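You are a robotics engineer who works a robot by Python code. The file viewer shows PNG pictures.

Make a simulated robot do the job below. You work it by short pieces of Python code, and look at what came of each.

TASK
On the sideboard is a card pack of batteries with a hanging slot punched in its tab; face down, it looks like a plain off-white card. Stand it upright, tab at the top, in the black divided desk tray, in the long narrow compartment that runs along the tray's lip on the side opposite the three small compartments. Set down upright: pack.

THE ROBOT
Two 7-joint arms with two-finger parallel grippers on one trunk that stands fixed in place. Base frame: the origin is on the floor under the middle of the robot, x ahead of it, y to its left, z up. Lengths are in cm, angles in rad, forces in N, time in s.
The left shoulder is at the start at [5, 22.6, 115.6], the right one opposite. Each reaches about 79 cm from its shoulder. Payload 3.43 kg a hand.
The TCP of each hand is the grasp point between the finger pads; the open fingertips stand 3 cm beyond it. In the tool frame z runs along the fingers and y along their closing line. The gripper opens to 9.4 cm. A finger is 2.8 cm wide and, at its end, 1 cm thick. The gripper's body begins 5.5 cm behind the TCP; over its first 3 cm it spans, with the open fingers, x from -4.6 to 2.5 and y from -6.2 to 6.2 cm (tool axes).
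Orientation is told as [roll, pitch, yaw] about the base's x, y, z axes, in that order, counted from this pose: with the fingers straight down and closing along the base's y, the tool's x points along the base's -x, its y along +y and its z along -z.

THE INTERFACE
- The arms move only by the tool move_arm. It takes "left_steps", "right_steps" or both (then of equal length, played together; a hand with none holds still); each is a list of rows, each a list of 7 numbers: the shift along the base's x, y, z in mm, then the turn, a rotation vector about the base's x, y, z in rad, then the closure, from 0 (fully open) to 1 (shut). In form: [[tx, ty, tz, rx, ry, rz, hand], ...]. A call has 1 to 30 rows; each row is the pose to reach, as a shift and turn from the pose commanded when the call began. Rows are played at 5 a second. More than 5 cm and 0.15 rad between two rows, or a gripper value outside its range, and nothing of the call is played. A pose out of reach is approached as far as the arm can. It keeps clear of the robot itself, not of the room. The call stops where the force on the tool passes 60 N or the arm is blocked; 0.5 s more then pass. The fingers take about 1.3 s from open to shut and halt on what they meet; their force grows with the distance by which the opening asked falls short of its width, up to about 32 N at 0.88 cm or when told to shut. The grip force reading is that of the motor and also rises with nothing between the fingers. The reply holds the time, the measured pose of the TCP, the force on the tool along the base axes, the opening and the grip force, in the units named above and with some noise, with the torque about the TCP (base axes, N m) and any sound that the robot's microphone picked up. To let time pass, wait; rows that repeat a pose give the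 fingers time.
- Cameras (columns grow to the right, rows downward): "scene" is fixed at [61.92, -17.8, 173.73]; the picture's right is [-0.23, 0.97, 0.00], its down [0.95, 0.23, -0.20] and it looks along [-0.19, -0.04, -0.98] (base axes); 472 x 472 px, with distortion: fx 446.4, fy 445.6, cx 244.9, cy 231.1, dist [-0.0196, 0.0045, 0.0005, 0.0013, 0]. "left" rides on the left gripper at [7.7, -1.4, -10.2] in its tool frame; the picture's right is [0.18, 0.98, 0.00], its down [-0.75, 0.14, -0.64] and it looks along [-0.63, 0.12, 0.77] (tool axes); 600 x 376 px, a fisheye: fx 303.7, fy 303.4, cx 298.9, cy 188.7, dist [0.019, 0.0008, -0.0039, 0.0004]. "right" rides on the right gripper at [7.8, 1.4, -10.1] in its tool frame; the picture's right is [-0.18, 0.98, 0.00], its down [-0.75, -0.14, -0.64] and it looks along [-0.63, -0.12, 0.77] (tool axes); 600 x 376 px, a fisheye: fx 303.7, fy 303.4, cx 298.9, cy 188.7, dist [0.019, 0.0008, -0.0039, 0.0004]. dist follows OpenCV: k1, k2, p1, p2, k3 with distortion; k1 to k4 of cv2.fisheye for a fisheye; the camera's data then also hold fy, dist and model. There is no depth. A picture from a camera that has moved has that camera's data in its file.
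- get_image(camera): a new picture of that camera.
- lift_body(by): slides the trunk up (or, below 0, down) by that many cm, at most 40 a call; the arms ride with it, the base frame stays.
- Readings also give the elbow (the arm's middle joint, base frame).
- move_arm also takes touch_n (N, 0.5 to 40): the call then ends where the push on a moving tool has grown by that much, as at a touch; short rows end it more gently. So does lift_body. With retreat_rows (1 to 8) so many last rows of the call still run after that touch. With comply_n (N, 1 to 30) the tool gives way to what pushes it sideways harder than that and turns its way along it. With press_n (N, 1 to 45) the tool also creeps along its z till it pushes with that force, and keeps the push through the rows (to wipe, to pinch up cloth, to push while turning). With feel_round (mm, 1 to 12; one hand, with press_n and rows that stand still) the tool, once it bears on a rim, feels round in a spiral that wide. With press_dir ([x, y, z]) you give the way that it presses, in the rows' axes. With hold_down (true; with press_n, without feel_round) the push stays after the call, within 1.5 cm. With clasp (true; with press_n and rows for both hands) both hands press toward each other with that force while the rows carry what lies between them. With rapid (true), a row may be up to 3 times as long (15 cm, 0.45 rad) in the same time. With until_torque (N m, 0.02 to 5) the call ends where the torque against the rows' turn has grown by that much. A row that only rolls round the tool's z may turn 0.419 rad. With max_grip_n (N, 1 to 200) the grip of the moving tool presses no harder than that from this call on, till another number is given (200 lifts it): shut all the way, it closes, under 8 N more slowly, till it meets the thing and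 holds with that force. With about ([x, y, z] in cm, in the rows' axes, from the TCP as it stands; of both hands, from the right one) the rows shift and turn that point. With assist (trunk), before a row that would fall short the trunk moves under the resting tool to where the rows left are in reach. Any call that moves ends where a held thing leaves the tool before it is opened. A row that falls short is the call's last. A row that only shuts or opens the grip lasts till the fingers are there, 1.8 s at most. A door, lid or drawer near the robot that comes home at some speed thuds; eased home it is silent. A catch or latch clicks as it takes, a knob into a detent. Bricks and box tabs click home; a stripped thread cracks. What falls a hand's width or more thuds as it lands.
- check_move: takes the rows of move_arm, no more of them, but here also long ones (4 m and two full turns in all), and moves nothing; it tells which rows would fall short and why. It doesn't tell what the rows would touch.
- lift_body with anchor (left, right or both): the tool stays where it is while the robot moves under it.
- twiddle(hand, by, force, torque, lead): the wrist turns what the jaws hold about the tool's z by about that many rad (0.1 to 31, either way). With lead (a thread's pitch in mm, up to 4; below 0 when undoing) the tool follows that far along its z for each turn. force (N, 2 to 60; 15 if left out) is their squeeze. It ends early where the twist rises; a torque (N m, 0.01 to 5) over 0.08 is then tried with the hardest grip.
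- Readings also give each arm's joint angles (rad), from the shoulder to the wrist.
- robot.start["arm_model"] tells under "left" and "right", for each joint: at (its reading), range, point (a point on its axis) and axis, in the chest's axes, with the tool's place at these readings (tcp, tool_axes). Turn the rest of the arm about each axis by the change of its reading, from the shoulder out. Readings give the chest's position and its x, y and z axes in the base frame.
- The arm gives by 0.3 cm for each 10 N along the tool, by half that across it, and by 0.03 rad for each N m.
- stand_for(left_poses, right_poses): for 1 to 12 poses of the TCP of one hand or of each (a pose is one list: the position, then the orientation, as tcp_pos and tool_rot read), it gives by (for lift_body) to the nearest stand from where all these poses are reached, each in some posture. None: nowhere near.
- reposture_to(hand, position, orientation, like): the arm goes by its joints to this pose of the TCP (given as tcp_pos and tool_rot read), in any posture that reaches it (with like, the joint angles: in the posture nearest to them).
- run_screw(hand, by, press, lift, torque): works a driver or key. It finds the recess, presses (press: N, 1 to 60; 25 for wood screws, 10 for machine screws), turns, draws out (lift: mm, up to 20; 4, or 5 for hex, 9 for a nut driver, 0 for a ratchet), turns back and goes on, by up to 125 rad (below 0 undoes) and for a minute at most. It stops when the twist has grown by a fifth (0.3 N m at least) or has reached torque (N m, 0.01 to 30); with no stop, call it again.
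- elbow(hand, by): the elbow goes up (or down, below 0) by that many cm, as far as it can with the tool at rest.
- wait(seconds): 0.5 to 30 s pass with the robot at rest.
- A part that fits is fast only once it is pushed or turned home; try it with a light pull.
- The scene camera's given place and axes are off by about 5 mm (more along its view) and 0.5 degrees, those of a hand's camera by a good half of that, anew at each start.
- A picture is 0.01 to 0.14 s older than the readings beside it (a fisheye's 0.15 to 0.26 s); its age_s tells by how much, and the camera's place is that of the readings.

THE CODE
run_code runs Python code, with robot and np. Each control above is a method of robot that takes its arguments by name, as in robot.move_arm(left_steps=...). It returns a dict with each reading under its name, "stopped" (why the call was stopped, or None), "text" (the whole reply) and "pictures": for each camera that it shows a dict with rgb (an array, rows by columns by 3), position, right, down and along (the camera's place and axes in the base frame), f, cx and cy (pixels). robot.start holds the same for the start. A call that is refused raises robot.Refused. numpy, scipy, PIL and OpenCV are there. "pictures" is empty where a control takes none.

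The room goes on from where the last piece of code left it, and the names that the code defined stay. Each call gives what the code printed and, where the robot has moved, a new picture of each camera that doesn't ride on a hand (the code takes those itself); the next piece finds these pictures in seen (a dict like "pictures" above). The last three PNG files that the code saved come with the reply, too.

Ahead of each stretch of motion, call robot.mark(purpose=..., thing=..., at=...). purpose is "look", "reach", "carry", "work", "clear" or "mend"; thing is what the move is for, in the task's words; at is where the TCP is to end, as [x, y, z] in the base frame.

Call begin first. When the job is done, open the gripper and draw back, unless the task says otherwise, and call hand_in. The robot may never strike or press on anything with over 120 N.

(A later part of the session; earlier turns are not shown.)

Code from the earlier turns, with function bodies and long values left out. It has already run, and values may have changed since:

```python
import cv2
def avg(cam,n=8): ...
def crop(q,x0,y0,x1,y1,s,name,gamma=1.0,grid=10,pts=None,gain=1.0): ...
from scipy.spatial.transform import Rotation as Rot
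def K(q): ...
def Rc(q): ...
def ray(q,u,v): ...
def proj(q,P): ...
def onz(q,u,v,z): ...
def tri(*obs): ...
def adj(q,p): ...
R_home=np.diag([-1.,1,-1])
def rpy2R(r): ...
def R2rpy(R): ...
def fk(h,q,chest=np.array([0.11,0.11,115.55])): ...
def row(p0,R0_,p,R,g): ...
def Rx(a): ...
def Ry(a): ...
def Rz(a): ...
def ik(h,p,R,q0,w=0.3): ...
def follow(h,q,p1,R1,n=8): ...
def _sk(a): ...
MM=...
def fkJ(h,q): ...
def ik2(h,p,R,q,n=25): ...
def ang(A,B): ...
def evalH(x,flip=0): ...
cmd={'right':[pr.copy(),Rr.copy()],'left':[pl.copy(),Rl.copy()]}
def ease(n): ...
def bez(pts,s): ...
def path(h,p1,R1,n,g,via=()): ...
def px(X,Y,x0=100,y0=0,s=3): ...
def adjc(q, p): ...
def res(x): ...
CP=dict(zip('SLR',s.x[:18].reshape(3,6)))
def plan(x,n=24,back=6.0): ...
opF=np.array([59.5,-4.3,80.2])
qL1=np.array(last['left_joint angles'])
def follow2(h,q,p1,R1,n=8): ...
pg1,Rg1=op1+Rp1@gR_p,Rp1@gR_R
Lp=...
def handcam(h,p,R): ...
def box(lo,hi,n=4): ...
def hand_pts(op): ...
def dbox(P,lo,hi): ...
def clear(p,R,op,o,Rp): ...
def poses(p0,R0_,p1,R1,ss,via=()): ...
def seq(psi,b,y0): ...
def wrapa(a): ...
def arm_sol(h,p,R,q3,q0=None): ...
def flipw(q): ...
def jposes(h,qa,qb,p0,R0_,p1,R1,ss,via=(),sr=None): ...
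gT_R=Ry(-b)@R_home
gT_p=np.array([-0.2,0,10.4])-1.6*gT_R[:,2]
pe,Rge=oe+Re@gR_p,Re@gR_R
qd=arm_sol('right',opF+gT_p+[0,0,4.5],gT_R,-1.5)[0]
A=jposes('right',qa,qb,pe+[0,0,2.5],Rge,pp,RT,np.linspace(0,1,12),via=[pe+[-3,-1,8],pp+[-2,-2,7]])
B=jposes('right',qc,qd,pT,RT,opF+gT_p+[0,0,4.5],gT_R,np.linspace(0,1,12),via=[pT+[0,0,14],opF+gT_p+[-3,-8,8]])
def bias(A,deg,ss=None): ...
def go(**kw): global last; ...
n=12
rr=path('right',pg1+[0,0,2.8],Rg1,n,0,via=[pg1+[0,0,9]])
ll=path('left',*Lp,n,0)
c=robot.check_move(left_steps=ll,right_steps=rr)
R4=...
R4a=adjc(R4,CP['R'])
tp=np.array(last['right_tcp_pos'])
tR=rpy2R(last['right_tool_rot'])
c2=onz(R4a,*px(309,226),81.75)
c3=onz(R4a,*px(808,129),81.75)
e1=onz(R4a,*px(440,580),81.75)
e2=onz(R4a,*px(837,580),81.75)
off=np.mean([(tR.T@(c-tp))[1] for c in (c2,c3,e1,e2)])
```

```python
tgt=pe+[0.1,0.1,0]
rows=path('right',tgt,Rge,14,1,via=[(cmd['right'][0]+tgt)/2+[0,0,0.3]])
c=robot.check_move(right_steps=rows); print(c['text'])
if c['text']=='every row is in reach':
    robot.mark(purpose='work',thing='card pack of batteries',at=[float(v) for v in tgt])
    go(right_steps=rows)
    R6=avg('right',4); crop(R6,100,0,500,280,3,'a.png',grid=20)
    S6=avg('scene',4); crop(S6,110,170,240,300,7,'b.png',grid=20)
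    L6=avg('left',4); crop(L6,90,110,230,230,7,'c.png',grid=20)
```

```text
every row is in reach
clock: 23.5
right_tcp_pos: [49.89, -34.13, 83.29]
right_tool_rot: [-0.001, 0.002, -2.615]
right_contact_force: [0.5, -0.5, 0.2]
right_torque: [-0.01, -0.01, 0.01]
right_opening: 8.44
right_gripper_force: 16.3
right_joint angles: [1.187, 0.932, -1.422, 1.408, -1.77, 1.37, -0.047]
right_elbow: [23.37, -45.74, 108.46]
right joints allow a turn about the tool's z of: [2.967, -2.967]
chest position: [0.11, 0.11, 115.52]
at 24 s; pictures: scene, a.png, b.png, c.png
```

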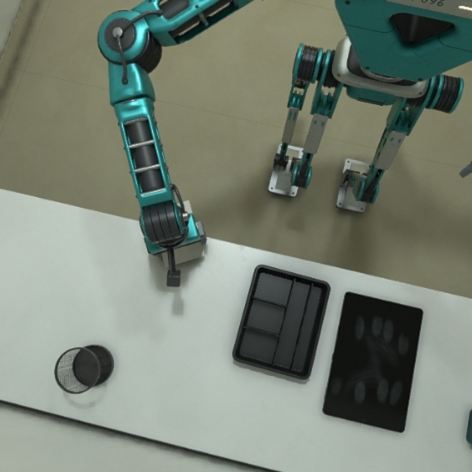

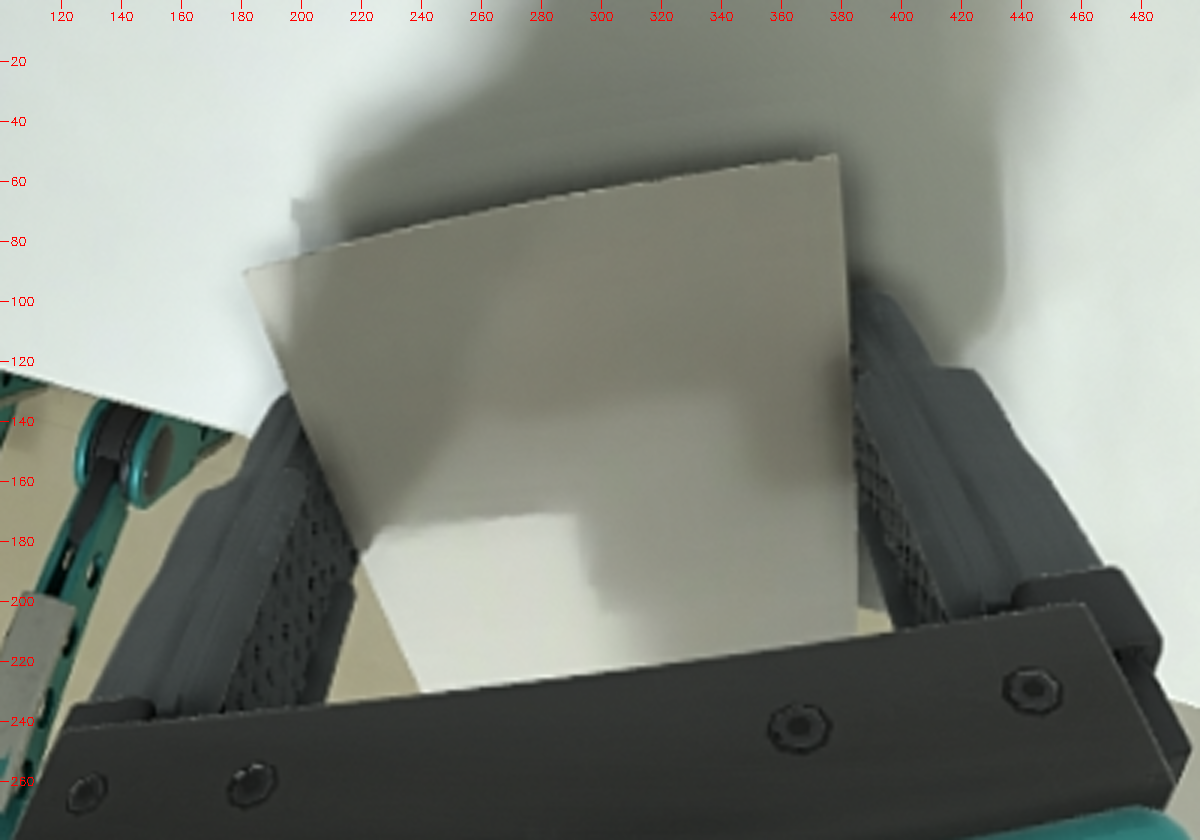

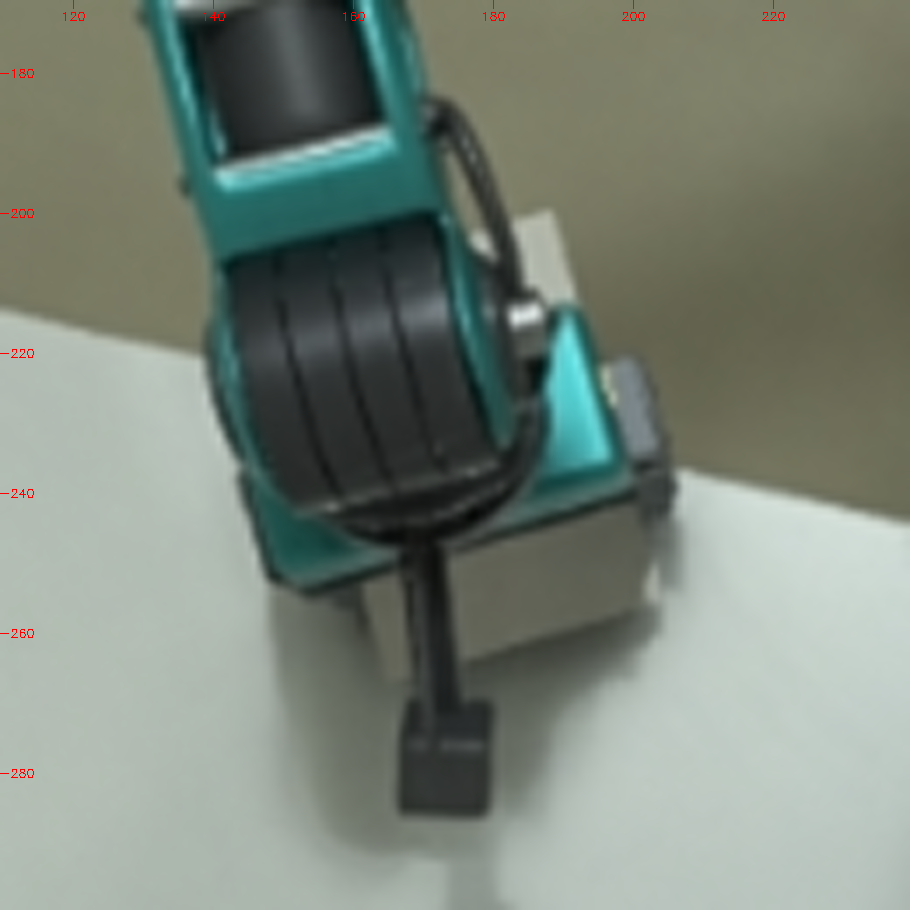

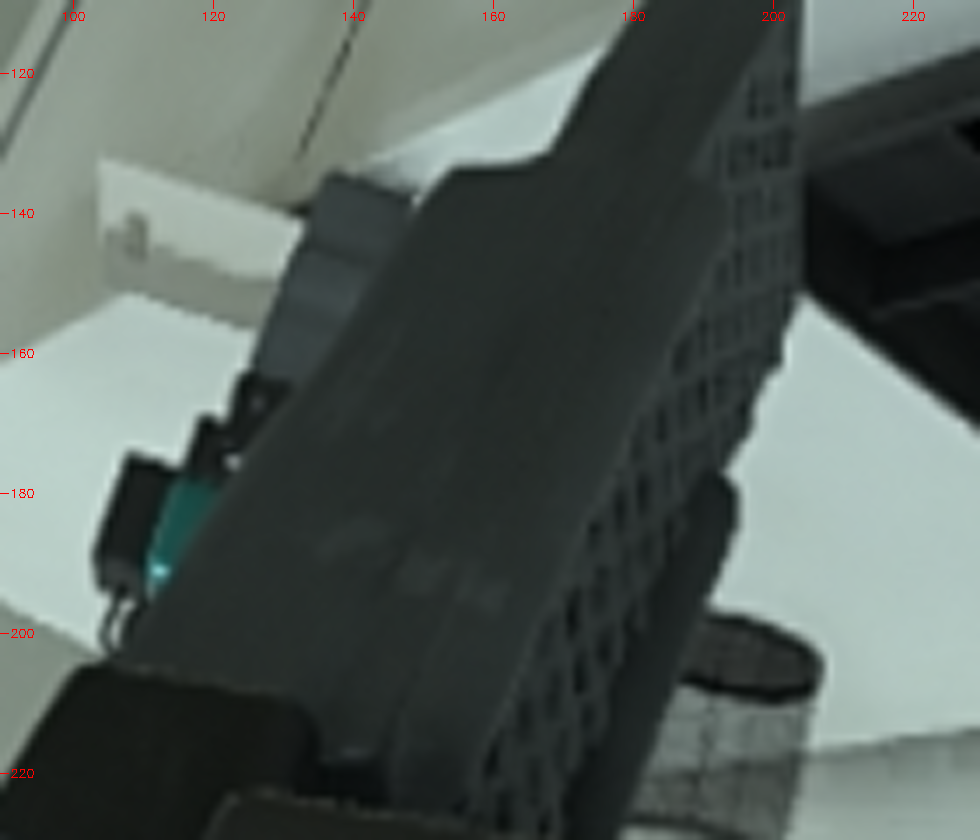

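```python
R6a=adjc(R6,CP['R']); tp=np.array(last['right_tcp_pos']); tR=rpy2R(last['right_tool_rot'])
c2=onz(R6a,*px(242,271),81.7); c3=onz(R6a,*px(837,153),81.7); print(c2,c3,np.linalg.norm(c3-c2))
oe=(c2+c3)/2; d=c3-c2; psi=np.degrees(np.arctan2(d[1],d[0])); Re=Rz(psi)@Rx(90); print(oe,psi)
for uv in (px(0,367),px(247,437),px(875,609)): 
    e=onz(R6a,*uv,80.0); print(e,Re.T@(e-oe))
cmd['right']=[tp.copy(),cmd['right'][1]]
gT_R=Ry(-15)@R_home; gT_p=np.array([-0.2,0,10.3])-1.6*gT_R[:,2]
pT,RT=oe+Re@gT_p,Re@gT_R; pp=pT-5.3*RT[:,2]
qa=np.array(last['right_joint angles']); qb=flipw(arm_sol('right',pp,RT,-1.4)[0]); qc=flipw(arm_sol('right',pT,RT,-1.4)[0])
def regrip(da,n):
    ss=ease(n); t=np.clip((np.arange(1,n+1)/n-0.16)/0.84,0,1); sr=0.5*t+0.5*(0.5-0.5*np.cos(np.pi*t))
    A=bias(jposes('right',qa,qb,tp,cmd['right'][1],pp,RT,ss,via=[tp+[0,0,14],tp+[-6,-2,7],pp+[-2,-2,7]],sr=sr),da,sr)
    g=0.6*np.clip((ss-0.35)/0.55,0,1)
    return A,g
B=jposes('right',qc,qd,pT,RT,opF+gT_p+[0,0,4.5],gT_R,np.linspace(0,1,7),via=[pT+[0,0,14],opF+gT_p+[-3,-8,8]])
for da in (-30,-25,-20,-15,-10,-5,0):
    A,g=regrip(da,23); o=[]
    for db in (-20,-10,0,10):
        Rs=A+bias(B,db)
        o.append(robot.check_move(right_steps=[row(*cmd['right'],p,R,0) for p,R in Rs])['text'][:36][-12:])
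    rows=np.array([row(*cmd['right'],p,R,0) for p,R in A])
    print(da,o,max(ang(a[1],b_[1]) for a,b_ in zip(A,A[1:])).round(3),np.array([clear(p,R,9.4*(1-gg),oe,Re) for (p,R),gg in zip(A,g)]).T[1])
```

```text
[ 51.307 -28.313  81.7  ] [ 55.549 -35.563  81.7  ] 8.40051412272026
[ 53.428 -31.938  81.7  ] -59.67035816420366
[ 47.313 -23.072  80.   ] [-10.74   -1.7     0.801]
[ 47.221 -28.337  80.   ] [-6.243 -1.7    3.539]
[ 47.309 -41.223  80.   ] [ 4.924 -1.7    9.97 ]
-30 [' is in reach', ' is in reach', ' is in reach', 'ort: row 28,'] 0.134 [0.4 0.4 0.6 1.8 3.  4.  4.7 5.  5.  4.6 4.1 3.4 2.6 2.3 2.1 1.9 2.  2.1
 2.  2.1 2.2 2.2 2.2]
-25 [' is in reach', ' is in reach', ' is in reach', 'ort: row 28,'] 0.128 [0.4 0.4 0.6 1.8 3.  4.  4.7 5.  5.  4.6 4.1 3.4 2.6 2.4 2.2 2.  2.1 2.1
 2.1 2.1 2.2 2.2 2.2]
-20 [' is in reach', ' is in reach', ' is in reach', 'ort: row 28,'] 0.122 [0.4 0.4 0.6 1.8 3.  4.  4.7 5.  5.  4.6 4.1 3.4 2.6 2.4 2.3 2.1 2.2 2.2
 2.1 2.1 2.2 2.2 2.2]
-15 [' is in reach', ' is in reach', ' is in reach', 'ort: row 28,'] 0.117 [0.4 0.4 0.6 1.8 3.  4.  4.7 5.  5.  4.6 4.1 3.4 2.7 2.5 2.4 2.2 2.3 2.2
 2.1 2.1 2.2 2.2 2.2]
-10 [' is in reach', ' is in reach', ' is in reach', 'ort: row 28,'] 0.115 [0.4 0.4 0.6 1.8 3.  4.  4.7 5.  5.  4.6 4.1 3.4 2.7 2.6 2.5 2.4 2.4 2.3
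 2.2 2.2 2.2 2.2 2.2]
-5 ['ort: row 22,', 'ort: row 22,', 'ort: row 22,', 'ort: row 22,'] 0.121 [0.4 0.4 0.6 1.8 3.  4.  4.7 5.  5.  4.6 4.1 3.4 2.8 2.7 2.6 2.5 2.5 2.3
 2.2 2.2 2.2 2.3 2.2]
0 ['ort: row 27,', 'ort: row 27,', 'ort: row 28,', 'ort: row 28,'] 0.128 [0.4 0.4 0.6 1.8 3.  4.  4.7 5.  4.9 4.6 4.1 3.4 2.9 2.8 2.8 2.7 2.6 2.4
 2.3 2.2 2.2 2.3 2.2]
at 24 s; pictures: scene
```

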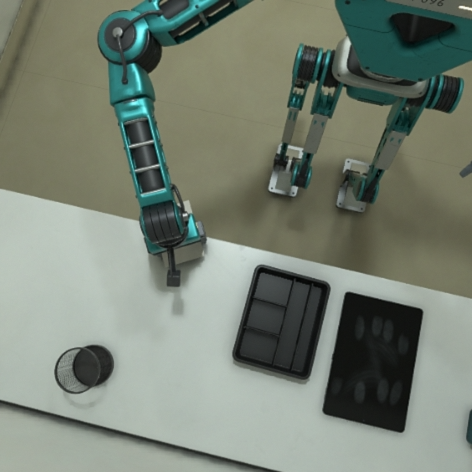

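```python
A,g=regrip(-20,24)
cl=np.array([clear(p,R,9.4*(1-gg),oe,Re) for (p,R),gg in zip(A,g)]).T; print(cl[0])
rows=[[0,0,0,0,0,0,0]]+[[float(v) for v in row(*cmd['right'],p,R,gg)] for (p,R),gg in zip(A,g)]
c=robot.check_move(right_steps=rows); print(c['text'])
if c['text']=='every row is in reach' and cl[0][3:].min()>2:
    robot.mark(purpose='reach',thing='tab of the card pack of batteries',at=[float(v) for v in pT])
    go(right_steps=rows)
    R7=avg('right',6); crop(R7,0,0,600,376,2,'a.png',grid=50)
    S7=avg('scene',4); crop(S7,110,150,240,290,7,'b.png',grid=20)
    L7=avg('left',4); crop(L7,30,70,170,190,7,'c.png',grid=20)
```

```text
[0.5 1.2 2.1 3.3 4.5 5.5 6.4 7.  7.3 7.4 7.4 7.4 7.5 7.6 7.8 7.9 7.8 7.7
 7.4 7.  6.7 6.4 6.1 6. ]
right hand would fall short: row 16, 17, 18, 19, 20, 21, 22, 23, 24, 25 (row 16: joint 3, 5 at its end (1 is at the shoulder); short by 0.7 cm and 0.052 rad; another posture of the arm reaches the last pose; with assist the robot looks for a place from which the rows are in reach)
at 24 s; pictures: scene
```

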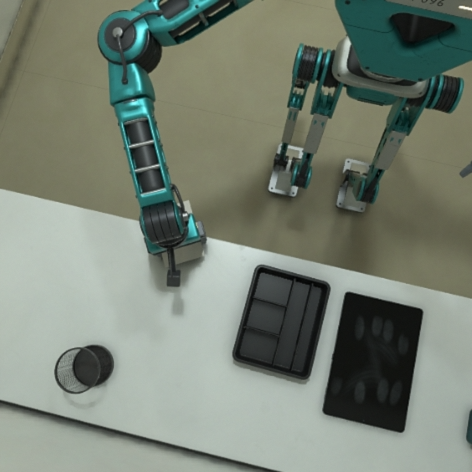

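```python
def simik(h,q,PR,sub=3):
    q=np.array(q,float); out=[]; P0_,Q0,_,_=fkJ(h,q); rg=MM[h]['rg']
    for p,R in PR:
        rv=cv2.Rodrigues(R@Q0.T)[0][:,0]
        for s in np.arange(1,sub+1)/sub:
            pt=P0_+(p-P0_)*s; Rt=cv2.Rodrigues(rv*s)[0]@Q0
            for it in range(4):
                P,Q,J,pts=fkJ(h,q); e=np.r_[pt-P,30*cv2.Rodrigues(Rt@Q.T)[0][:,0]]
                q=np.clip(q+J.T@np.linalg.solve(J@J.T+1.0*np.eye(6),e),rg[:,0],rg[:,1])
        P0_,Q0=p,R; out.append(np.r_[q,np.linalg.norm(e),pts[3]])
    return np.array(out)
print(simik('right',[1.297,0.541,-1.436,0.539,-1.681,1.367,-1.703],poses(pg1,Rg1,tp,tR,np.linspace(0,1,10)))[-1], qa)
print(simik('left',qL1,poses(np.array([36.29,-4.92,105.99]),rpy2R([0.521,-0.282,-0.695]),*Lp,np.linspace(0,1,10)))[-1])
A,g=regrip(-20,24); print(simik('right',qa,A).round(2))
def regrip2(q3e,da,n,hz=0,dx=0):
    qb=flipw(arm_sol('right',pp,RT,q3e)[0])
    ss=ease(n); t=np.clip((np.arange(1,n+1)/n-0.16)/0.84,0,1); sr=0.5*t+0.5*(0.5-0.5*np.cos(np.pi*t))
    A=bias(jposes('right',qa,qb,tp,cmd['right'][1],pp,RT,ss,via=[tp+[0,0,12],tp+[-6+dx,-2,5+hz],pp+[-2+dx,-2,6+hz]],sr=sr),da,sr)
    return A,0.6*np.clip((ss-0.35)/0.55,0,1)
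for q3e in (-1.4,-0.5,-0.2):
  for hz in (0,10):
    for da in (-15,-8,0,8):
        o=''
        for n in (21,22,24,26):
            A,g=regrip2(q3e,da,n,hz)
            t=robot.check_move(right_steps=[[0]*7]+[row(*cmd['right'],p,R,gg) for (p,R),gg in zip(A,g)])['text']; o+='+' if t.startswith('every') else '-'
        q=simik('right',qa,A); print(q3e,hz,da,o,q[-1,:7].round(2),q[:,7].max().round(2))
```

```text
[  1.192   0.935  -1.432   1.411  -1.765   1.368  -0.046   0.     23.473
 -45.708 108.536] [ 1.187  0.932 -1.422  1.408 -1.77   1.37  -0.047]
[  1.88    1.155  -1.49    2.469  -1.47    1.369  -2.453   0.     18.493
  49.656 119.994]
[[  1.19   0.94  -1.42   1.42  -1.77   1.37  -0.04   0.    23.39 -45.77
  108.54]
 [  1.2    0.95  -1.42   1.44  -1.77   1.38  -0.04   0.    23.16 -46.03
  108.81]
 [  1.21   0.97  -1.41   1.48  -1.78   1.38  -0.04   0.    22.78 -46.43
  109.22]
 [  1.22   1.    -1.4    1.52  -1.78   1.37  -0.05   0.    22.14 -47.01
  109.72]
 [  1.22   1.07  -1.38   1.61  -1.79   1.31  -0.06   0.    20.59 -48.14
  110.26]
 [  1.21   1.14  -1.36   1.7   -1.81   1.23  -0.08   0.    18.79 -49.24
  110.82]
 [  1.19   1.22  -1.35   1.79  -1.84   1.14  -0.08   0.    16.8  -50.26
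  111.38]
 [  1.17   1.29  -1.34   1.88  -1.88   1.04  -0.08   0.    14.67 -51.14
  111.98]
 [  1.14   1.37  -1.35   1.96  -1.96   0.93  -0.06   0.    12.5  -51.85
  112.63]
 [  1.1    1.45  -1.36   2.04  -2.06   0.82  -0.02   0.    10.39 -52.36
  113.33]
 [  1.06   1.52  -1.39   2.1   -2.21   0.71   0.04   0.     8.48 -52.68
  114.07]
 [  1.01   1.57  -1.43   2.15  -2.41   0.62   0.14   0.     6.84 -52.84
  114.81]
 [  0.97   1.62  -1.48   2.19  -2.66   0.54   0.28   0.     5.56 -52.9
  115.47]
 [  0.97   1.66  -1.57   2.21  -2.86   0.49   0.45   2.85   4.62 -52.9
  115.92]
 [  1.2    1.68  -1.88   2.22  -2.86   0.48   0.57  11.56   3.53 -52.86
  115.62]
 [  2.     1.83  -2.57   2.21  -2.86   0.43   0.29  13.46   0.17 -52.3
  112.06]
 [  2.22   2.12  -2.57   2.17  -2.86   0.29  -0.37   9.98  -5.72 -49.01
  105.31]
 [  2.24   2.22  -2.57   2.13  -2.86   0.17  -0.58  12.01  -7.43 -47.44
  103.48]
 [  2.26   2.28  -2.57   2.08  -2.86   0.04  -0.74  13.98  -8.36 -46.33
  102.31]
 [  2.28   2.32  -2.57   2.02  -2.86  -0.09  -0.86  16.06  -8.87 -45.48
  101.35]
 [  2.3    2.36  -2.57   1.96  -2.86  -0.22  -0.97  18.09  -9.13 -44.75
  100.47]
 [  2.33   2.39  -2.57   1.91  -2.86  -0.34  -1.04  19.88  -9.24 -44.08
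   99.63]
 [  2.35   2.42  -2.57   1.86  -2.86  -0.44  -1.1   21.28  -9.28 -43.47
   98.86]
 [  2.37   2.44  -2.57   1.82  -2.86  -0.53  -1.15  22.21  -9.26 -42.95
   98.22]]
-1.4 0 -15 ---- [ 2.37  2.44 -2.57  1.82 -2.86 -0.52 -1.15] 22.21
-1.4 0 -8 ---- [ 2.37  2.44 -2.57  1.82 -2.86 -0.52 -1.15] 22.22
-1.4 0 0 ++++ [ 0.65  1.35 -1.86  1.7  -1.66 -1.17 -1.83] 0.02
-1.4 0 8 ---- [ 2.68  2.57 -2.57  1.8  -1.05  0.67 -3.  ] 12.73
-1.4 10 -15 ---- [ 2.37  2.44 -2.57  1.82 -2.86 -0.52 -1.15] 22.21
-1.4 10 -8 -+++ [ 2.37  2.44 -2.57  1.82 -2.86 -0.52 -1.15] 22.22
-1.4 10 0 ++++ [ 0.66  1.35 -1.88  1.7  -1.66 -1.17 -1.83] 0.02
-1.4 10 8 ---- [ 2.68  2.57 -2.57  1.8  -1.05  0.67 -3.  ] 12.42
-0.5 0 -15 ---- [ 2.37  2.44 -2.57  1.83 -2.86 -0.52 -1.15] 22.77
-0.5 0 -8 ++++ [ 1.17  1.25 -2.52  1.7  -1.51 -1.34 -1.83] 19.63
-0.5 0 0 ---- [ 2.68  2.57 -2.57  1.8  -1.05  0.67 -3.  ] 12.56
-0.5 0 8 ---- [ 2.68  2.57 -2.57  1.8  -1.05  0.67 -3.  ] 12.42
-0.5 10 -15 ++++ [ 1.19  1.24 -2.55  1.7  -1.5  -1.36 -1.83] 27.95
-0.5 10 -8 ++++ [ 0.65  1.35 -1.86  1.7  -1.66 -1.17 -1.83] 0.0
-0.5 10 0 ---- [ 2.68  2.57 -2.57  1.8  -1.05  0.67 -3.  ] 12.42
-0.5 10 8 ---- [ 2.68  2.57 -2.57  1.8  -1.05  0.67 -3.  ] 12.42
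-0.2 0 -15 ++++ [ 0.7   1.35 -1.92  1.7  -1.65 -1.18 -1.83] 0.01
-0.2 0 -8 --++ [ 2.68  2.57 -2.57  1.8  -1.05  0.67 -3.  ] 12.77
-0.2 0 0 ---- [ 2.68  2.57 -2.57  1.8  -1.05  0.67 -3.  ] 12.53
-0.2 0 8 ---- [ 2.68  2.57 -2.57  1.8  -1.05  0.67 -3.  ] 12.42
-0.2 10 -15 ++++ [ 1.    1.54 -1.72  1.7  -0.44  0.55 -3.  ] 22.44
-0.2 10 -8 --+- [ 0.99  1.54 -1.7   1.7  -0.44  0.55 -3.  ] 22.43
-0.2 10 0 ---- [ 1.    1.54 -1.71  1.7  -0.44  0.55 -3.  ] 22.45
-0.2 10 8 ---- [ 0.99  1.54 -1.71  1.7  -0.44  0.55 -3.  ] 22.46
at 24 s; pictures: scene
```

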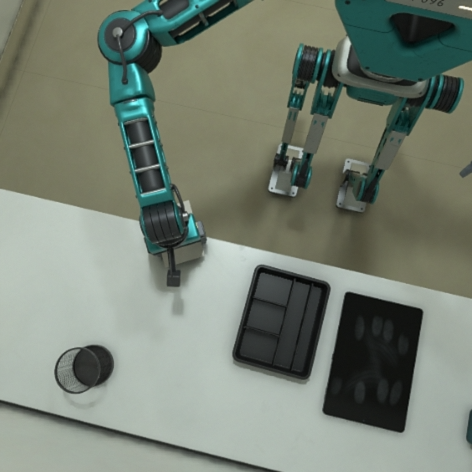

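```python
def regrip3(qs,q3e,da,n):
    qb=flipw(arm_sol('right',pp,RT,q3e)[0])
    ss=ease(n); t=np.clip((np.arange(1,n+1)/n-0.16)/0.84,0,1); sr=0.5*t+0.5*(0.5-0.5*np.cos(np.pi*t))
    A=bias(jposes('right',qs,qb,tp,cmd['right'][1],pp,RT,ss,via=[tp+[0,0,12],tp+[-6,-2,5],pp+[-2,-2,6]],sr=sr),da,sr)
    return A,0.6*np.clip((ss-0.35)/0.55,0,1)
for q3s,q3e in ((None,-1.4),(-0.7,-0.7),(-0.4,-0.5),(-0.25,-0.3)):
    qs=qa if q3s is None else arm_sol('right',tp,tR,q3s)[0]
    print('start',qs.round(2),fkJ('right',qs)[3][3])
    for da in (-12,-8,-4,-2,0,2,4,8,12):
        A,g=regrip3(qs,q3e,da,22); q=simik('right',qs,A)
        t=robot.check_move(right_steps=[[0]*7]+[row(*cmd['right'],p,R,gg) for (p,R),gg in zip(A,g)])['text'][:40] if q3s is None else ''
        print('  ',da,q[-1,:7].round(2),q[:,7].max().round(2),np.abs(np.diff(q[:,:7],axis=0)).max().round(2),t)
```

```text
start [ 1.19  0.93 -1.42  1.41 -1.77  1.37 -0.05] [ 23.501 -45.659 108.447]
   -12 [ 2.37  2.44 -2.57  1.82 -2.86 -0.52 -1.15] 22.22 0.67 right hand would fall short: row 16, 17,
   -8 [ 2.37  2.44 -2.57  1.82 -2.86 -0.52 -1.15] 22.22 0.68 right hand would fall short: row 16, 17,
   -4 [ 2.37  2.44 -2.57  1.82 -2.86 -0.52 -1.15] 22.23 0.56 right hand would fall short: row 17, 18,
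   -2 [ 2.37  2.44 -2.57  1.82 -2.86 -0.52 -1.15] 22.23 0.53 every row is in reach
   0 [ 0.67  1.35 -1.89  1.7  -1.66 -1.17 -1.83] 0.01 0.17 every row is in reach
   2 [ 2.68  2.57 -2.57  1.8  -1.05  0.67 -3.  ] 12.98 0.8 right hand would fall short: row 17, 18,
   4 [ 2.68  2.57 -2.57  1.8  -1.05  0.67 -3.  ] 12.86 0.8 right hand would fall short: row 17, 18,
   8 [ 2.68  2.57 -2.57  1.8  -1.05  0.67 -3.  ] 12.67 0.7 right hand would fall short: row 17, 18,
   12 [ 2.68  2.57 -2.57  1.8  -1.05  0.67 -3.  ] 12.51 0.61 right hand would fall short: row 17, 18,
start [ 0.76  0.77 -0.7   1.41 -2.15  1.68 -0.17] [ 21.762 -42.741 100.113]
   -12 [ 2.37  2.44 -2.57  1.82 -2.86 -0.52 -1.15] 22.26 0.96 
   -8 [ 1.19  1.24 -2.54  1.7  -1.5  -1.35 -1.83] 22.63 0.86 
   -4 [ 1.17  1.25 -2.52  1.7  -1.51 -1.34 -1.83] 6.82 0.75 
   -2 [ 0.53  1.36 -1.72  1.7  -1.68 -1.14 -1.83] 0.01 0.38 
   0 [-0.12  1.32 -0.94  1.7  -1.84 -0.98 -1.79] 0.0 0.19 
   2 [ 2.68  2.57 -2.57  1.8  -1.05  0.67 -3.  ] 12.42 0.93 
   4 [ 2.68  2.57 -2.57  1.8  -1.05  0.67 -3.  ] 12.42 1.0 
   8 [ 2.68  2.57 -2.57  1.8  -1.05  0.67 -3.  ] 12.42 1.14 
   12 [ 2.68  2.57 -2.57  1.8  -1.05  0.67 -3.  ] 12.42 1.16 
start [ 0.63  0.62 -0.4   1.41 -2.39  1.82 -0.3 ] [ 21.501 -39.411  96.289]
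   -12 [-0.24 -0.04  0.79  1.7  -1.39  1.06 -3.  ] 6.62 0.54 
   -8 [-0.24 -0.04  0.8   1.7  -1.39  1.06 -3.  ] 6.6 0.4 
   -4 [-0.24 -0.04  0.8   1.7  -1.39  1.07 -3.  ] 6.59 0.32 
   -2 [-0.24 -0.04  0.8   1.7  -1.39  1.07 -3.  ] 6.58 0.31 
   0 [-0.24 -0.04  0.8   1.7  -1.39  1.07 -3.  ] 6.57 0.3 
   2 [-0.24 -0.04  0.8   1.7  -1.39  1.07 -3.  ] 6.56 0.3 
   4 [-0.24 -0.04  0.8   1.7  -1.39  1.07 -3.  ] 6.55 0.3 
   8 [-0.23 -0.04  0.8   1.7  -1.4   1.07 -3.  ] 6.54 0.29 
   12 [-0.23 -0.04  0.81  1.7  -1.4   1.08 -3.  ] 6.52 0.29 
start [ 0.59  0.52 -0.25  1.41 -2.54  1.89 -0.39] [ 21.594 -37.039  94.508]
   -12 [-0.31  1.04  0.15  1.7  -1.44  1.12 -3.  ] 6.28 0.29 
   -8 [-0.31  1.03  0.16  1.7  -1.44  1.12 -3.  ] 6.24 0.28 
   -4 [-0.31  1.02  0.16  1.7  -1.45  1.13 -3.  ] 6.2 0.26 
   -2 [-0.31  1.02  0.17  1.7  -1.45  1.14 -3.  ] 6.18 0.25 
   0 [-0.31  1.01  0.17  1.7  -1.46  1.14 -3.  ] 6.16 0.25 
   2 [-0.3   1.01  0.17  1.7  -1.46  1.15 -3.  ] 6.14 0.24 
   4 [-0.3   1.    0.17  1.7  -1.47  1.15 -3.  ] 6.12 0.24 
   8 [-0.3   0.99  0.18  1.7  -1.48  1.16 -3.  ] 6.08 0.24 
   12 [-0.3   0.98  0.19  1.7  -1.49  1.17 -3.  ] 6.04 0.24
at 24 s; pictures: scene
```

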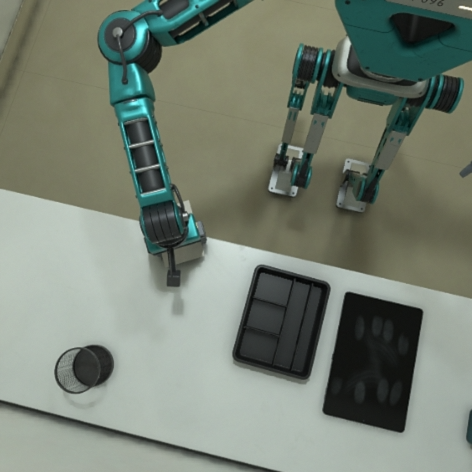

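```python
gT_R=Ry(-15)@Rz(180)@R_home; gT_p=np.array([-0.2,0,10.3])-1.6*gT_R[:,2]
pT,RT=oe+Re@gT_p,Re@gT_R; pp=pT-5.3*RT[:,2]
def jposes2(h,qa,qb,p0,R0_,p1,R1,ss,via,sr,dq6):
    out=[]; q=np.array(qa,float)
    def solve(s,t,q):
        p=bez([p0,*via,p1],s); q=q.copy(); q[[2,4,5,6]]=(qa+(qb-qa)*t)[[2,4,5,6]]; q[5]-=dq6*np.sin(np.pi*t)
        for it in range(40):
            P,Q,J,_=fkJ(h,q); e=p-P
            if np.linalg.norm(e)<0.005: break
            Jw=J[:3][:,[0,1,3]]; q[[0,1,3]]+=np.linalg.solve(Jw.T@Jw+2*np.eye(3),Jw.T@e)
        return p,Q,q
    ea=Rot.from_matrix(R0_@solve(0,0,qa)[1].T).as_rotvec(); eb=Rot.from_matrix(R1@solve(1,1,qb)[1].T).as_rotvec()
    for s,t in zip(ss,sr):
        p,Q,q=solve(s,t,q); out.append((p,Rot.from_rotvec(ea*(1-t)+eb*t).as_matrix()@Q))
    return out
def sched(n,t0):
    t=np.clip((np.arange(1,n+1)/n-t0)/(1-t0),0,1); return 0.6*t+0.4*(0.5-0.5*np.cos(np.pi*t))
def regrip4(dq6,da,n):
    qb=arm_sol('right',pp,RT,-1.3)[0]; ss=ease(n); sr=sched(n,0.13)
    A=bias(jposes2('right',qa,qb,tp,cmd['right'][1],pp,RT,ss,[tp+[0,0,15],tp+[-6,-1,6],pp+[-2,-1,7]],sr,dq6),da,sr)
    return A,0.6*np.clip((ss-0.35)/0.55,0,1)
def carry(qs,p0,R0_,p1,R1,dq6,db,n):
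    qd=arm_sol('right',p1,R1,-1.5)[0]; ss=ease(n); sr=sched(n,0.13)
    return bias(jposes2('right',qs,qd,p0,R0_,p1,R1,ss,[p0+[0,0,13],p0+[10,6,14],p1+[-1,-8,3]],sr,dq6),db,sr)
for dq6 in (0.6,0.75):
    for da in (-5,0,5):
        A,g=regrip4(dq6,da,27); q=simik('right',qa,A)
        t=robot.check_move(right_steps=[[0]*7]+[row(*cmd['right'],p,R,gg) for (p,R),gg in zip(A,g)])['text'][:40]
        cl=np.array([clear(p,R,9.4*(1-gg),oe,Re) for (p,R),gg in zip(A,g)]).T
        an=[ang(a[1],b_[1]) for a,b_ in zip(A,A[1:])]
        print(dq6,da,q[-1,:7].round(2),q[:,7].max().round(2),np.abs(np.diff(q[:,:7],axis=0)).max().round(2),t,max(an).round(3),sum(an).round(2),cl[:,4:].min(1))
        q2=simik('right',q[-1,:7],[(pT,RT)])[-1,:7]
        B=carry(q2,pT,RT,opF+gT_p+[0,0,4.5],gT_R,dq6,da,26); q=simik('right',q2,B); an=[ang(a[1],b_[1]) for a,b_ in zip(B,B[1:])]
        t=robot.check_move(right_steps=[row(*cmd['right'],p,R,0) for p,R in A[::2]+[(pT,RT)]+B[1::2]])['text'][:40]
        print('     carry',q[-1,:7].round(2),q[:,7].max().round(2),np.abs(np.diff(q[:,:7],axis=0)).max().round(2),t,max(an).round(3),sum(an).round(2))
```

```text
0.6 -5 [ 0.43  1.36 -1.61  1.7   1.44  1.12 -1.82] 0.0 0.21 every row is in reach 0.121 2.43 [3.8 1.8]
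     carry [ 2.07 -0.07 -2.57  1.17 -0.75  0.83  0.77] 1.12 0.17 every row is in reach 0.14 2.3
0.6 0 [ 0.35  1.36 -1.52  1.7   1.42  1.1  -1.82] 0.0 0.18 every row is in reach 0.118 2.47 [3.8 1.8]
     carry [ 2.06 -0.05 -2.55  1.17 -0.8   0.85  0.79] 0.0 0.16 every row is in reach 0.142 2.37
0.6 5 [ 0.29  1.36 -1.44  1.7   1.41  1.09 -1.82] 0.0 0.16 every row is in reach 0.117 2.51 [3.8 1.7]
     carry [ 2.01  0.01 -2.42  1.17 -0.96  0.91  0.86] 0.0 0.17 every row is in reach 0.145 2.45
0.75 -5 [ 0.57  1.35 -1.76  1.7   1.47  1.15 -1.83] 0.0 0.22 every row is in reach 0.127 2.48 [3.8 2. ]
     carry [ 2.07 -0.07 -2.57  1.17 -0.75  0.83  0.77] 1.9 0.19 every row is in reach 0.141 2.26
0.75 0 [ 0.45  1.36 -1.63  1.7   1.44  1.12 -1.83] 0.0 0.18 every row is in reach 0.124 2.51 [3.8 1.9]
     carry [ 2.07 -0.07 -2.57  1.17 -0.75  0.83  0.77] 1.21 0.16 every row is in reach 0.144 2.32
0.75 5 [ 0.37  1.36 -1.54  1.7   1.43  1.11 -1.82] 0.0 0.17 every row is in reach 0.123 2.54 [3.8 1.9]
     carry [ 2.05 -0.05 -2.54  1.17 -0.81  0.85  0.8 ] 0.0 0.18 every row is in reach 0.148 2.39
at 24 s; pictures: scene
```

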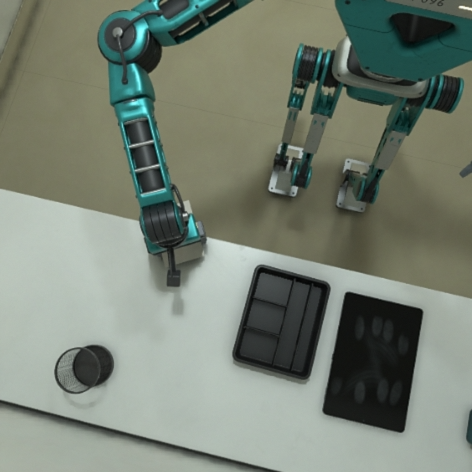

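```python
A,g=regrip4(0.58,4,25)
rows=[[0,0,0,0,0,0,0]]+[[float(v) for v in row(*cmd['right'],p,R,gg)] for (p,R),gg in zip(A,g)]
c=robot.check_move(right_steps=rows); print(c['text'])
print(np.array([clear(p,R,9.4*(1-gg),oe,Re) for (p,R),gg in zip(A,np.r_[0,0,0,g[:-3]])]).T)
if c['text']=='every row is in reach':
    robot.mark(purpose='reach',thing='tab of the card pack of batteries',at=[float(v) for v in pT])
    go(right_steps=rows)
    R7=avg('right',6); crop(R7,0,0,600,376,2,'a.png',grid=50)
    S7=avg('scene',4); crop(S7,110,150,240,290,7,'b.png',grid=20)
    L7=avg('left',4); crop(L7,30,70,170,190,7,'c.png',grid=20)
```

```text
every row is in reach
[[0.5 1.2 2.1 3.2 4.1 4.9 5.6 6.  6.2 6.1 5.6 5.  4.6 4.8 4.8 5.1 5.6 6.
  6.3 6.4 6.4 6.2 6.1 6.  6. ]
 [0.4 0.3 0.5 1.6 2.5 3.3 3.9 4.3 4.5 4.4 3.9 3.3 2.4 1.7 1.1 1.2 1.3 1.7
  1.9 2.1 2.2 2.3 2.3 2.3 2.2]]
clock: 29.6
right_tcp_pos: [37.72, -38.76, 81.63]
right_tool_rot: [-1.566, 0.003, 1.837]
right_contact_force: [0.3, 0.1, -0.4]
right_torque: [0.01, 0.0, -0.02]
right_opening: 3.82
right_gripper_force: 0.1
right_joint angles: [0.312, 1.358, -1.466, 1.702, 1.419, 1.084, -1.827]
right_elbow: [7.88, -51.7, 107.74]
right joints allow a turn about the tool's z of: [4.712, -1.047]
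chest position: [0.11, 0.11, 115.51]
at 30 s; pictures: scene, a.png, b.png, c.png
```

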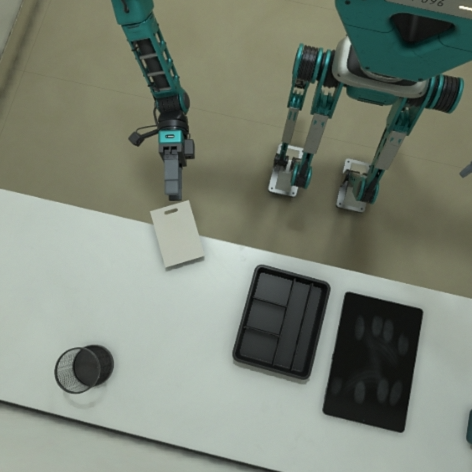

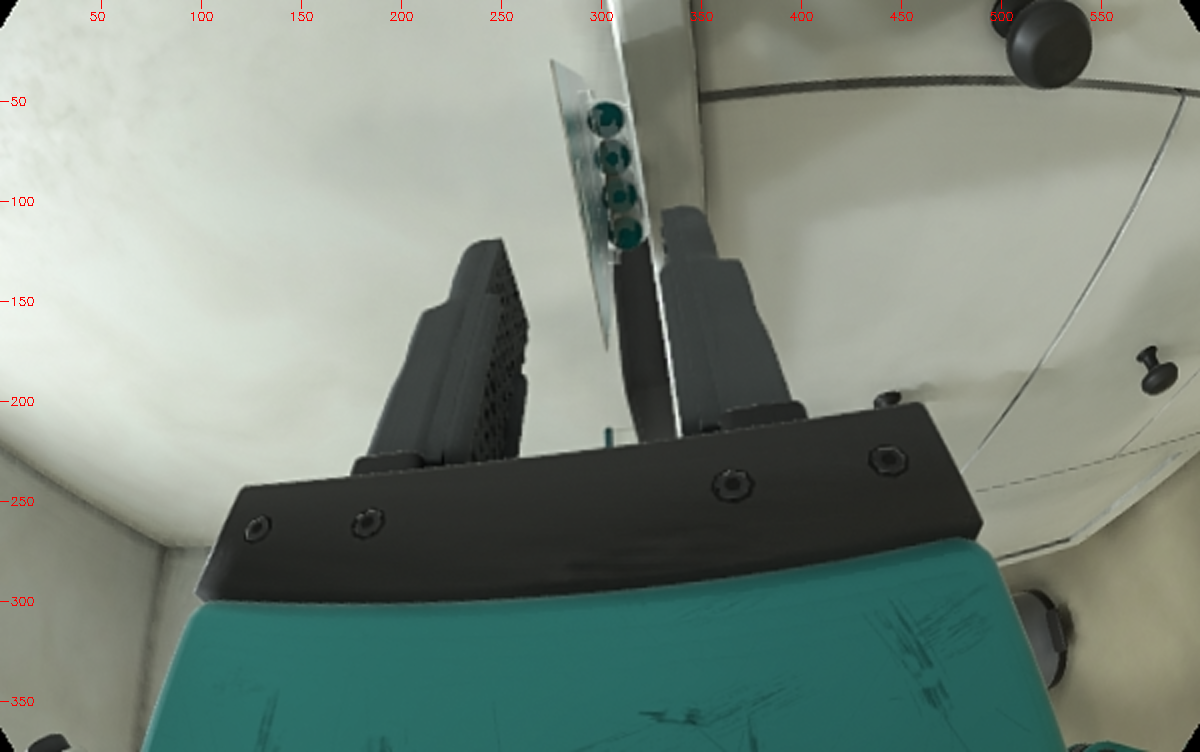

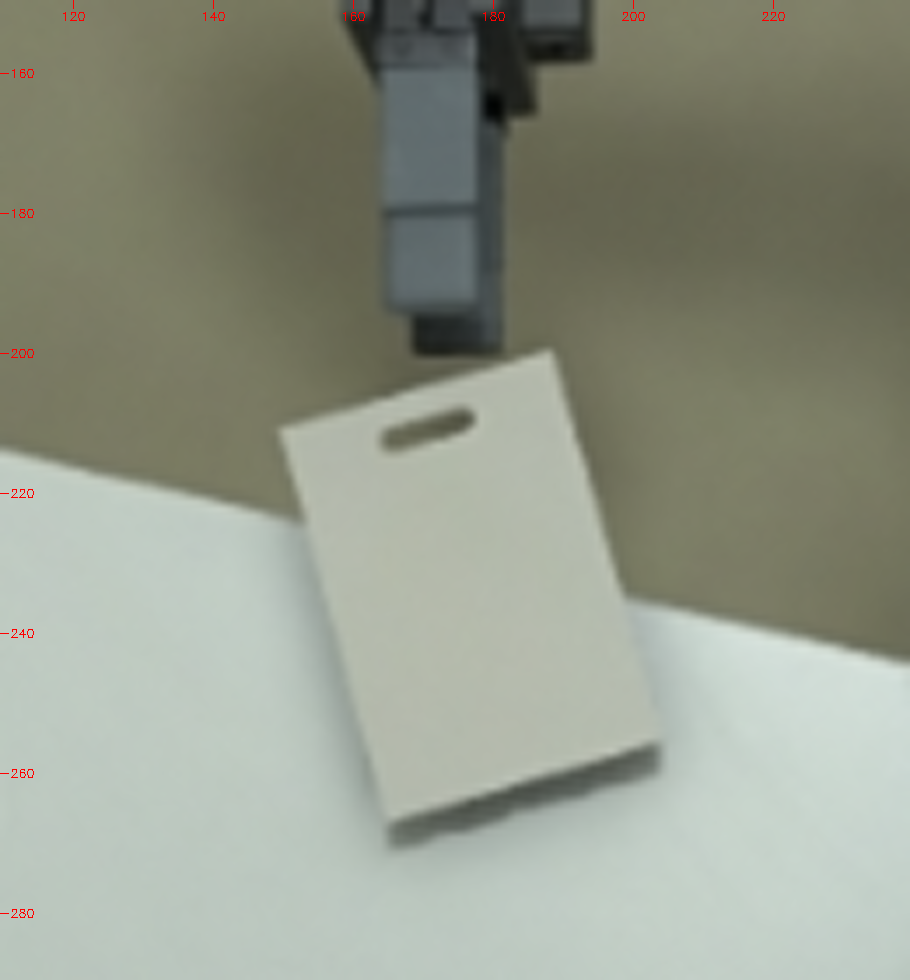

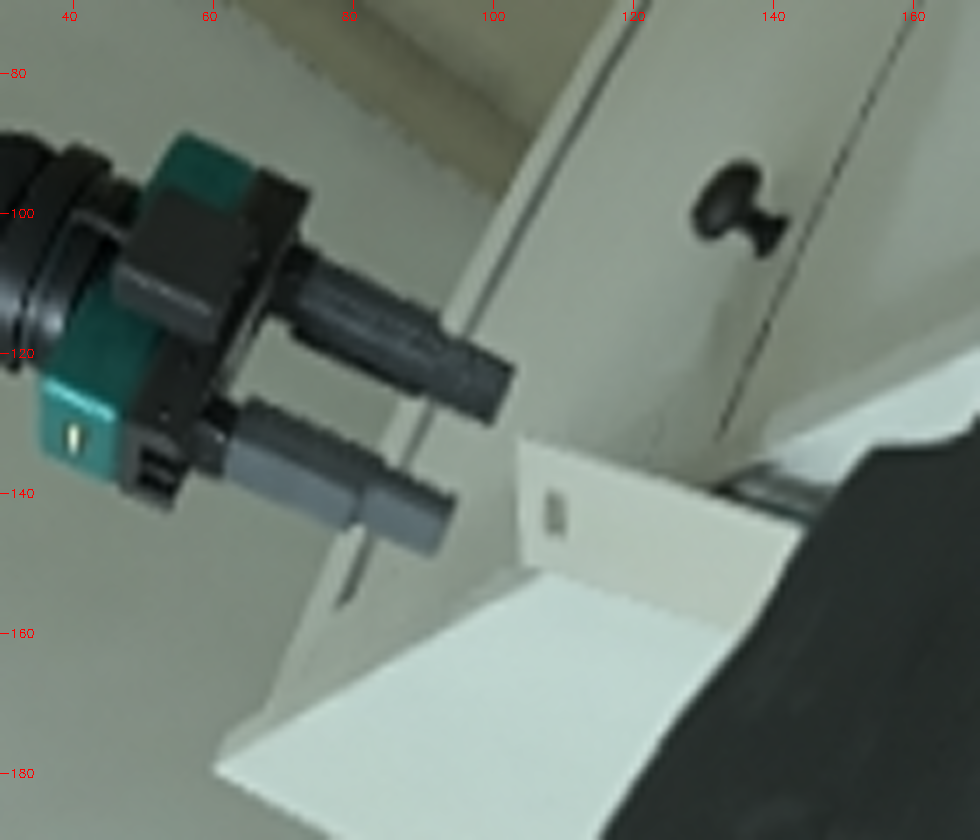

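```python
R7a=adjc(R7,CP['R']); print(R7a['position'])
card=np.array([[4.22,0,12.35],[-4.22,0,12.35],[4.22,0,0],[-4.22,0,0]])
print(proj(R7a,card@Re.T+oe))
def atxy(q,uv,P):
    o,d=ray(q,*uv); t=((P-o)[:2]@d[:2])/(d[:2]@d[:2]); return o+t*d
print(atxy(R7a,(275,29),oe+Re@card[0]),oe+Re@card[0]); print(atxy(R7a,(303,175.5),oe+Re@card[1]),oe+Re@card[1])
for uv in ((311,20),(324.5,118),(338.5,215)):
    o,d=ray(R7a,*uv); print('table edge',o+d*(47.25-o[0])/d[0])
for uv in ((302.5,59),(305.5,78),(309,97),(312,116)):
    o,d=ray(R7a,*uv); o=Re.T@(o-oe); d=Re.T@d
    print([ (o+d*(u-o[2])/d[2]).round(2) for u in (6,6.5,7)])
crop(R7,245,15,355,185,7,'a.png',grid=10)
```

```text
[ 29.876 -48.691  80.156]
[[278.896  29.369]
 [306.692 176.249]
 [293.876  39.921]
 [309.636 126.728]]
[ 44.924 -41.872  81.896] [ 44.899 -41.817  81.7  ]
[ 40.696 -34.577  81.909] [ 40.637 -34.532  81.7  ]
table edge [ 47.25  -40.978  79.951]
table edge [ 47.25  -32.823  80.149]
table edge [ 47.25  -17.534  80.18 ]
[array([ 2.37, -0.68,  6.  ]), array([ 2.37, -0.7 ,  6.5 ]), array([ 2.38, -0.72,  7.  ])]
[array([ 0.93, -0.65,  6.  ]), array([ 0.97, -0.67,  6.5 ]), array([ 1.  , -0.69,  7.  ])]
[array([-0.52, -0.66,  6.  ]), array([-0.46, -0.68,  6.5 ]), array([-0.39, -0.7 ,  7.  ])]
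[array([-2.  , -0.64,  6.  ]), array([-1.9 , -0.66,  6.5 ]), array([-1.8 , -0.68,  7.  ])]
at 30 s; pictures: a.png
```

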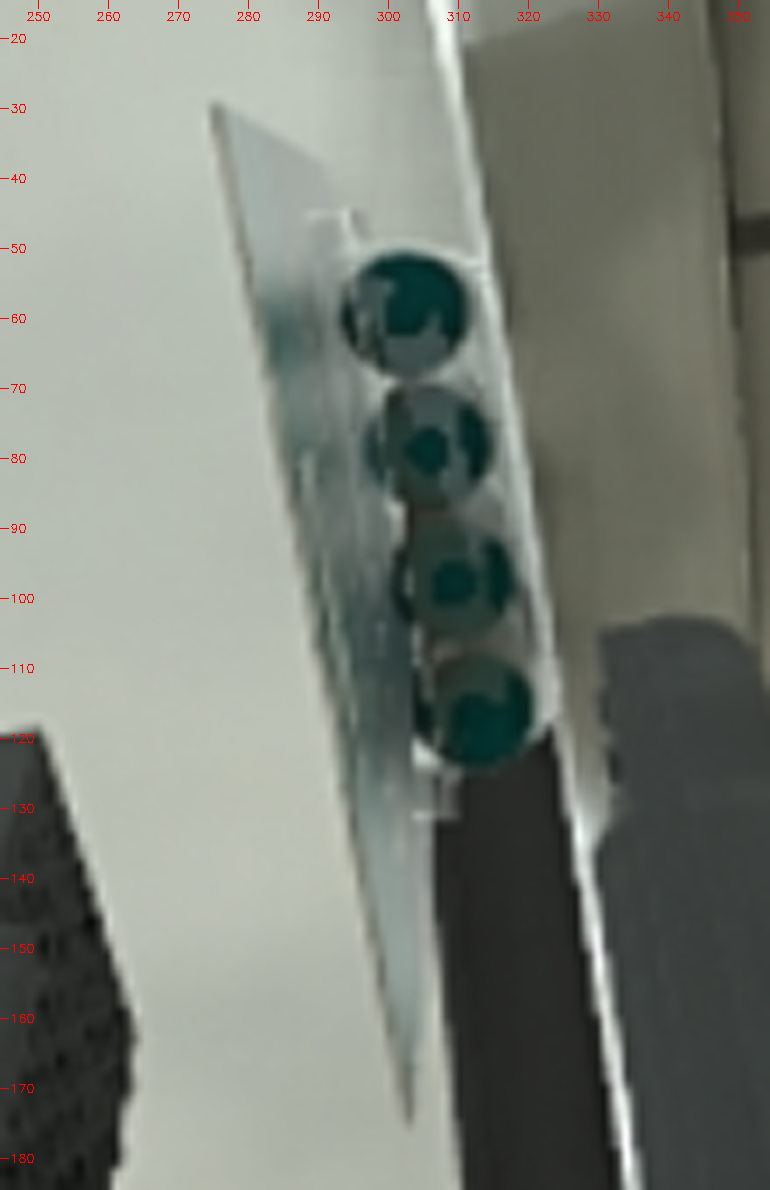

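```python
tp=np.array(last['right_tcp_pos']); tR=rpy2R(last['right_tool_rot'])
print(proj(R7a,[tp+tR@[1.36,-1.91,3],tp+tR@[1.36,1.91,3],tp+tR@[-1.36,-1.91,3]]))
cmd['right']=[tp.copy(),cmd['right'][1]]
tgt=pT.copy(); tgt[2]=81.92
rows=path('right',tgt,RT,8,np.linspace(0.6,0.78,8))
r=go(right_steps=rows,max_grip_n=200)
if not r['stopped']:
    r=go(right_steps=[[0,0,0,0,0,0,1]]*2)
R8=avg('right',6); crop(R8,200,0,400,240,5,'a.png',grid=20)
S8=avg('scene',4); crop(S8,110,150,240,290,7,'b.png',grid=20)
```

```text
[[253.65  118.877]
 [331.957 105.48 ]
 [267.236 163.457]]
clock: 31.4
right_tcp_pos: [42.98, -37.42, 82.1]
right_tool_rot: [-1.569, 0.002, 1.838]
right_contact_force: [0.2, 0.6, -0.6]
right_torque: [-0.03, 0.01, -0.02]
right_opening: 2.11
right_gripper_force: 0.2
right_joint angles: [0.391, 1.276, -1.4, 1.644, 1.443, 0.946, -1.836]
right_elbow: [9.3, -51.11, 105.93]
right joints allow a turn about the tool's z of: [4.712, -1.047]
chest position: [0.11, 0.11, 115.51]
clock: 32.4
right_tcp_pos: [42.99, -37.42, 82.08]
right_tool_rot: [-1.568, 0.005, 1.838]
right_contact_force: [-0.3, -0.8, -0.6]
right_mean force: [-0.09, -0.12, -0.32]
right_torque: [-0.02, 0.03, -0.01]
right_opening: 0.69
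right_gripper_force: 31.8
right_joint angles: [0.391, 1.276, -1.4, 1.644, 1.443, 0.944, -1.836]
right_elbow: [9.3, -51.11, 105.93]
right joints allow a turn about the tool's z of: [4.712, -1.047]
chest position: [0.11, 0.11, 115.51]
at 32 s; pictures: scene, a.png, b.png
```

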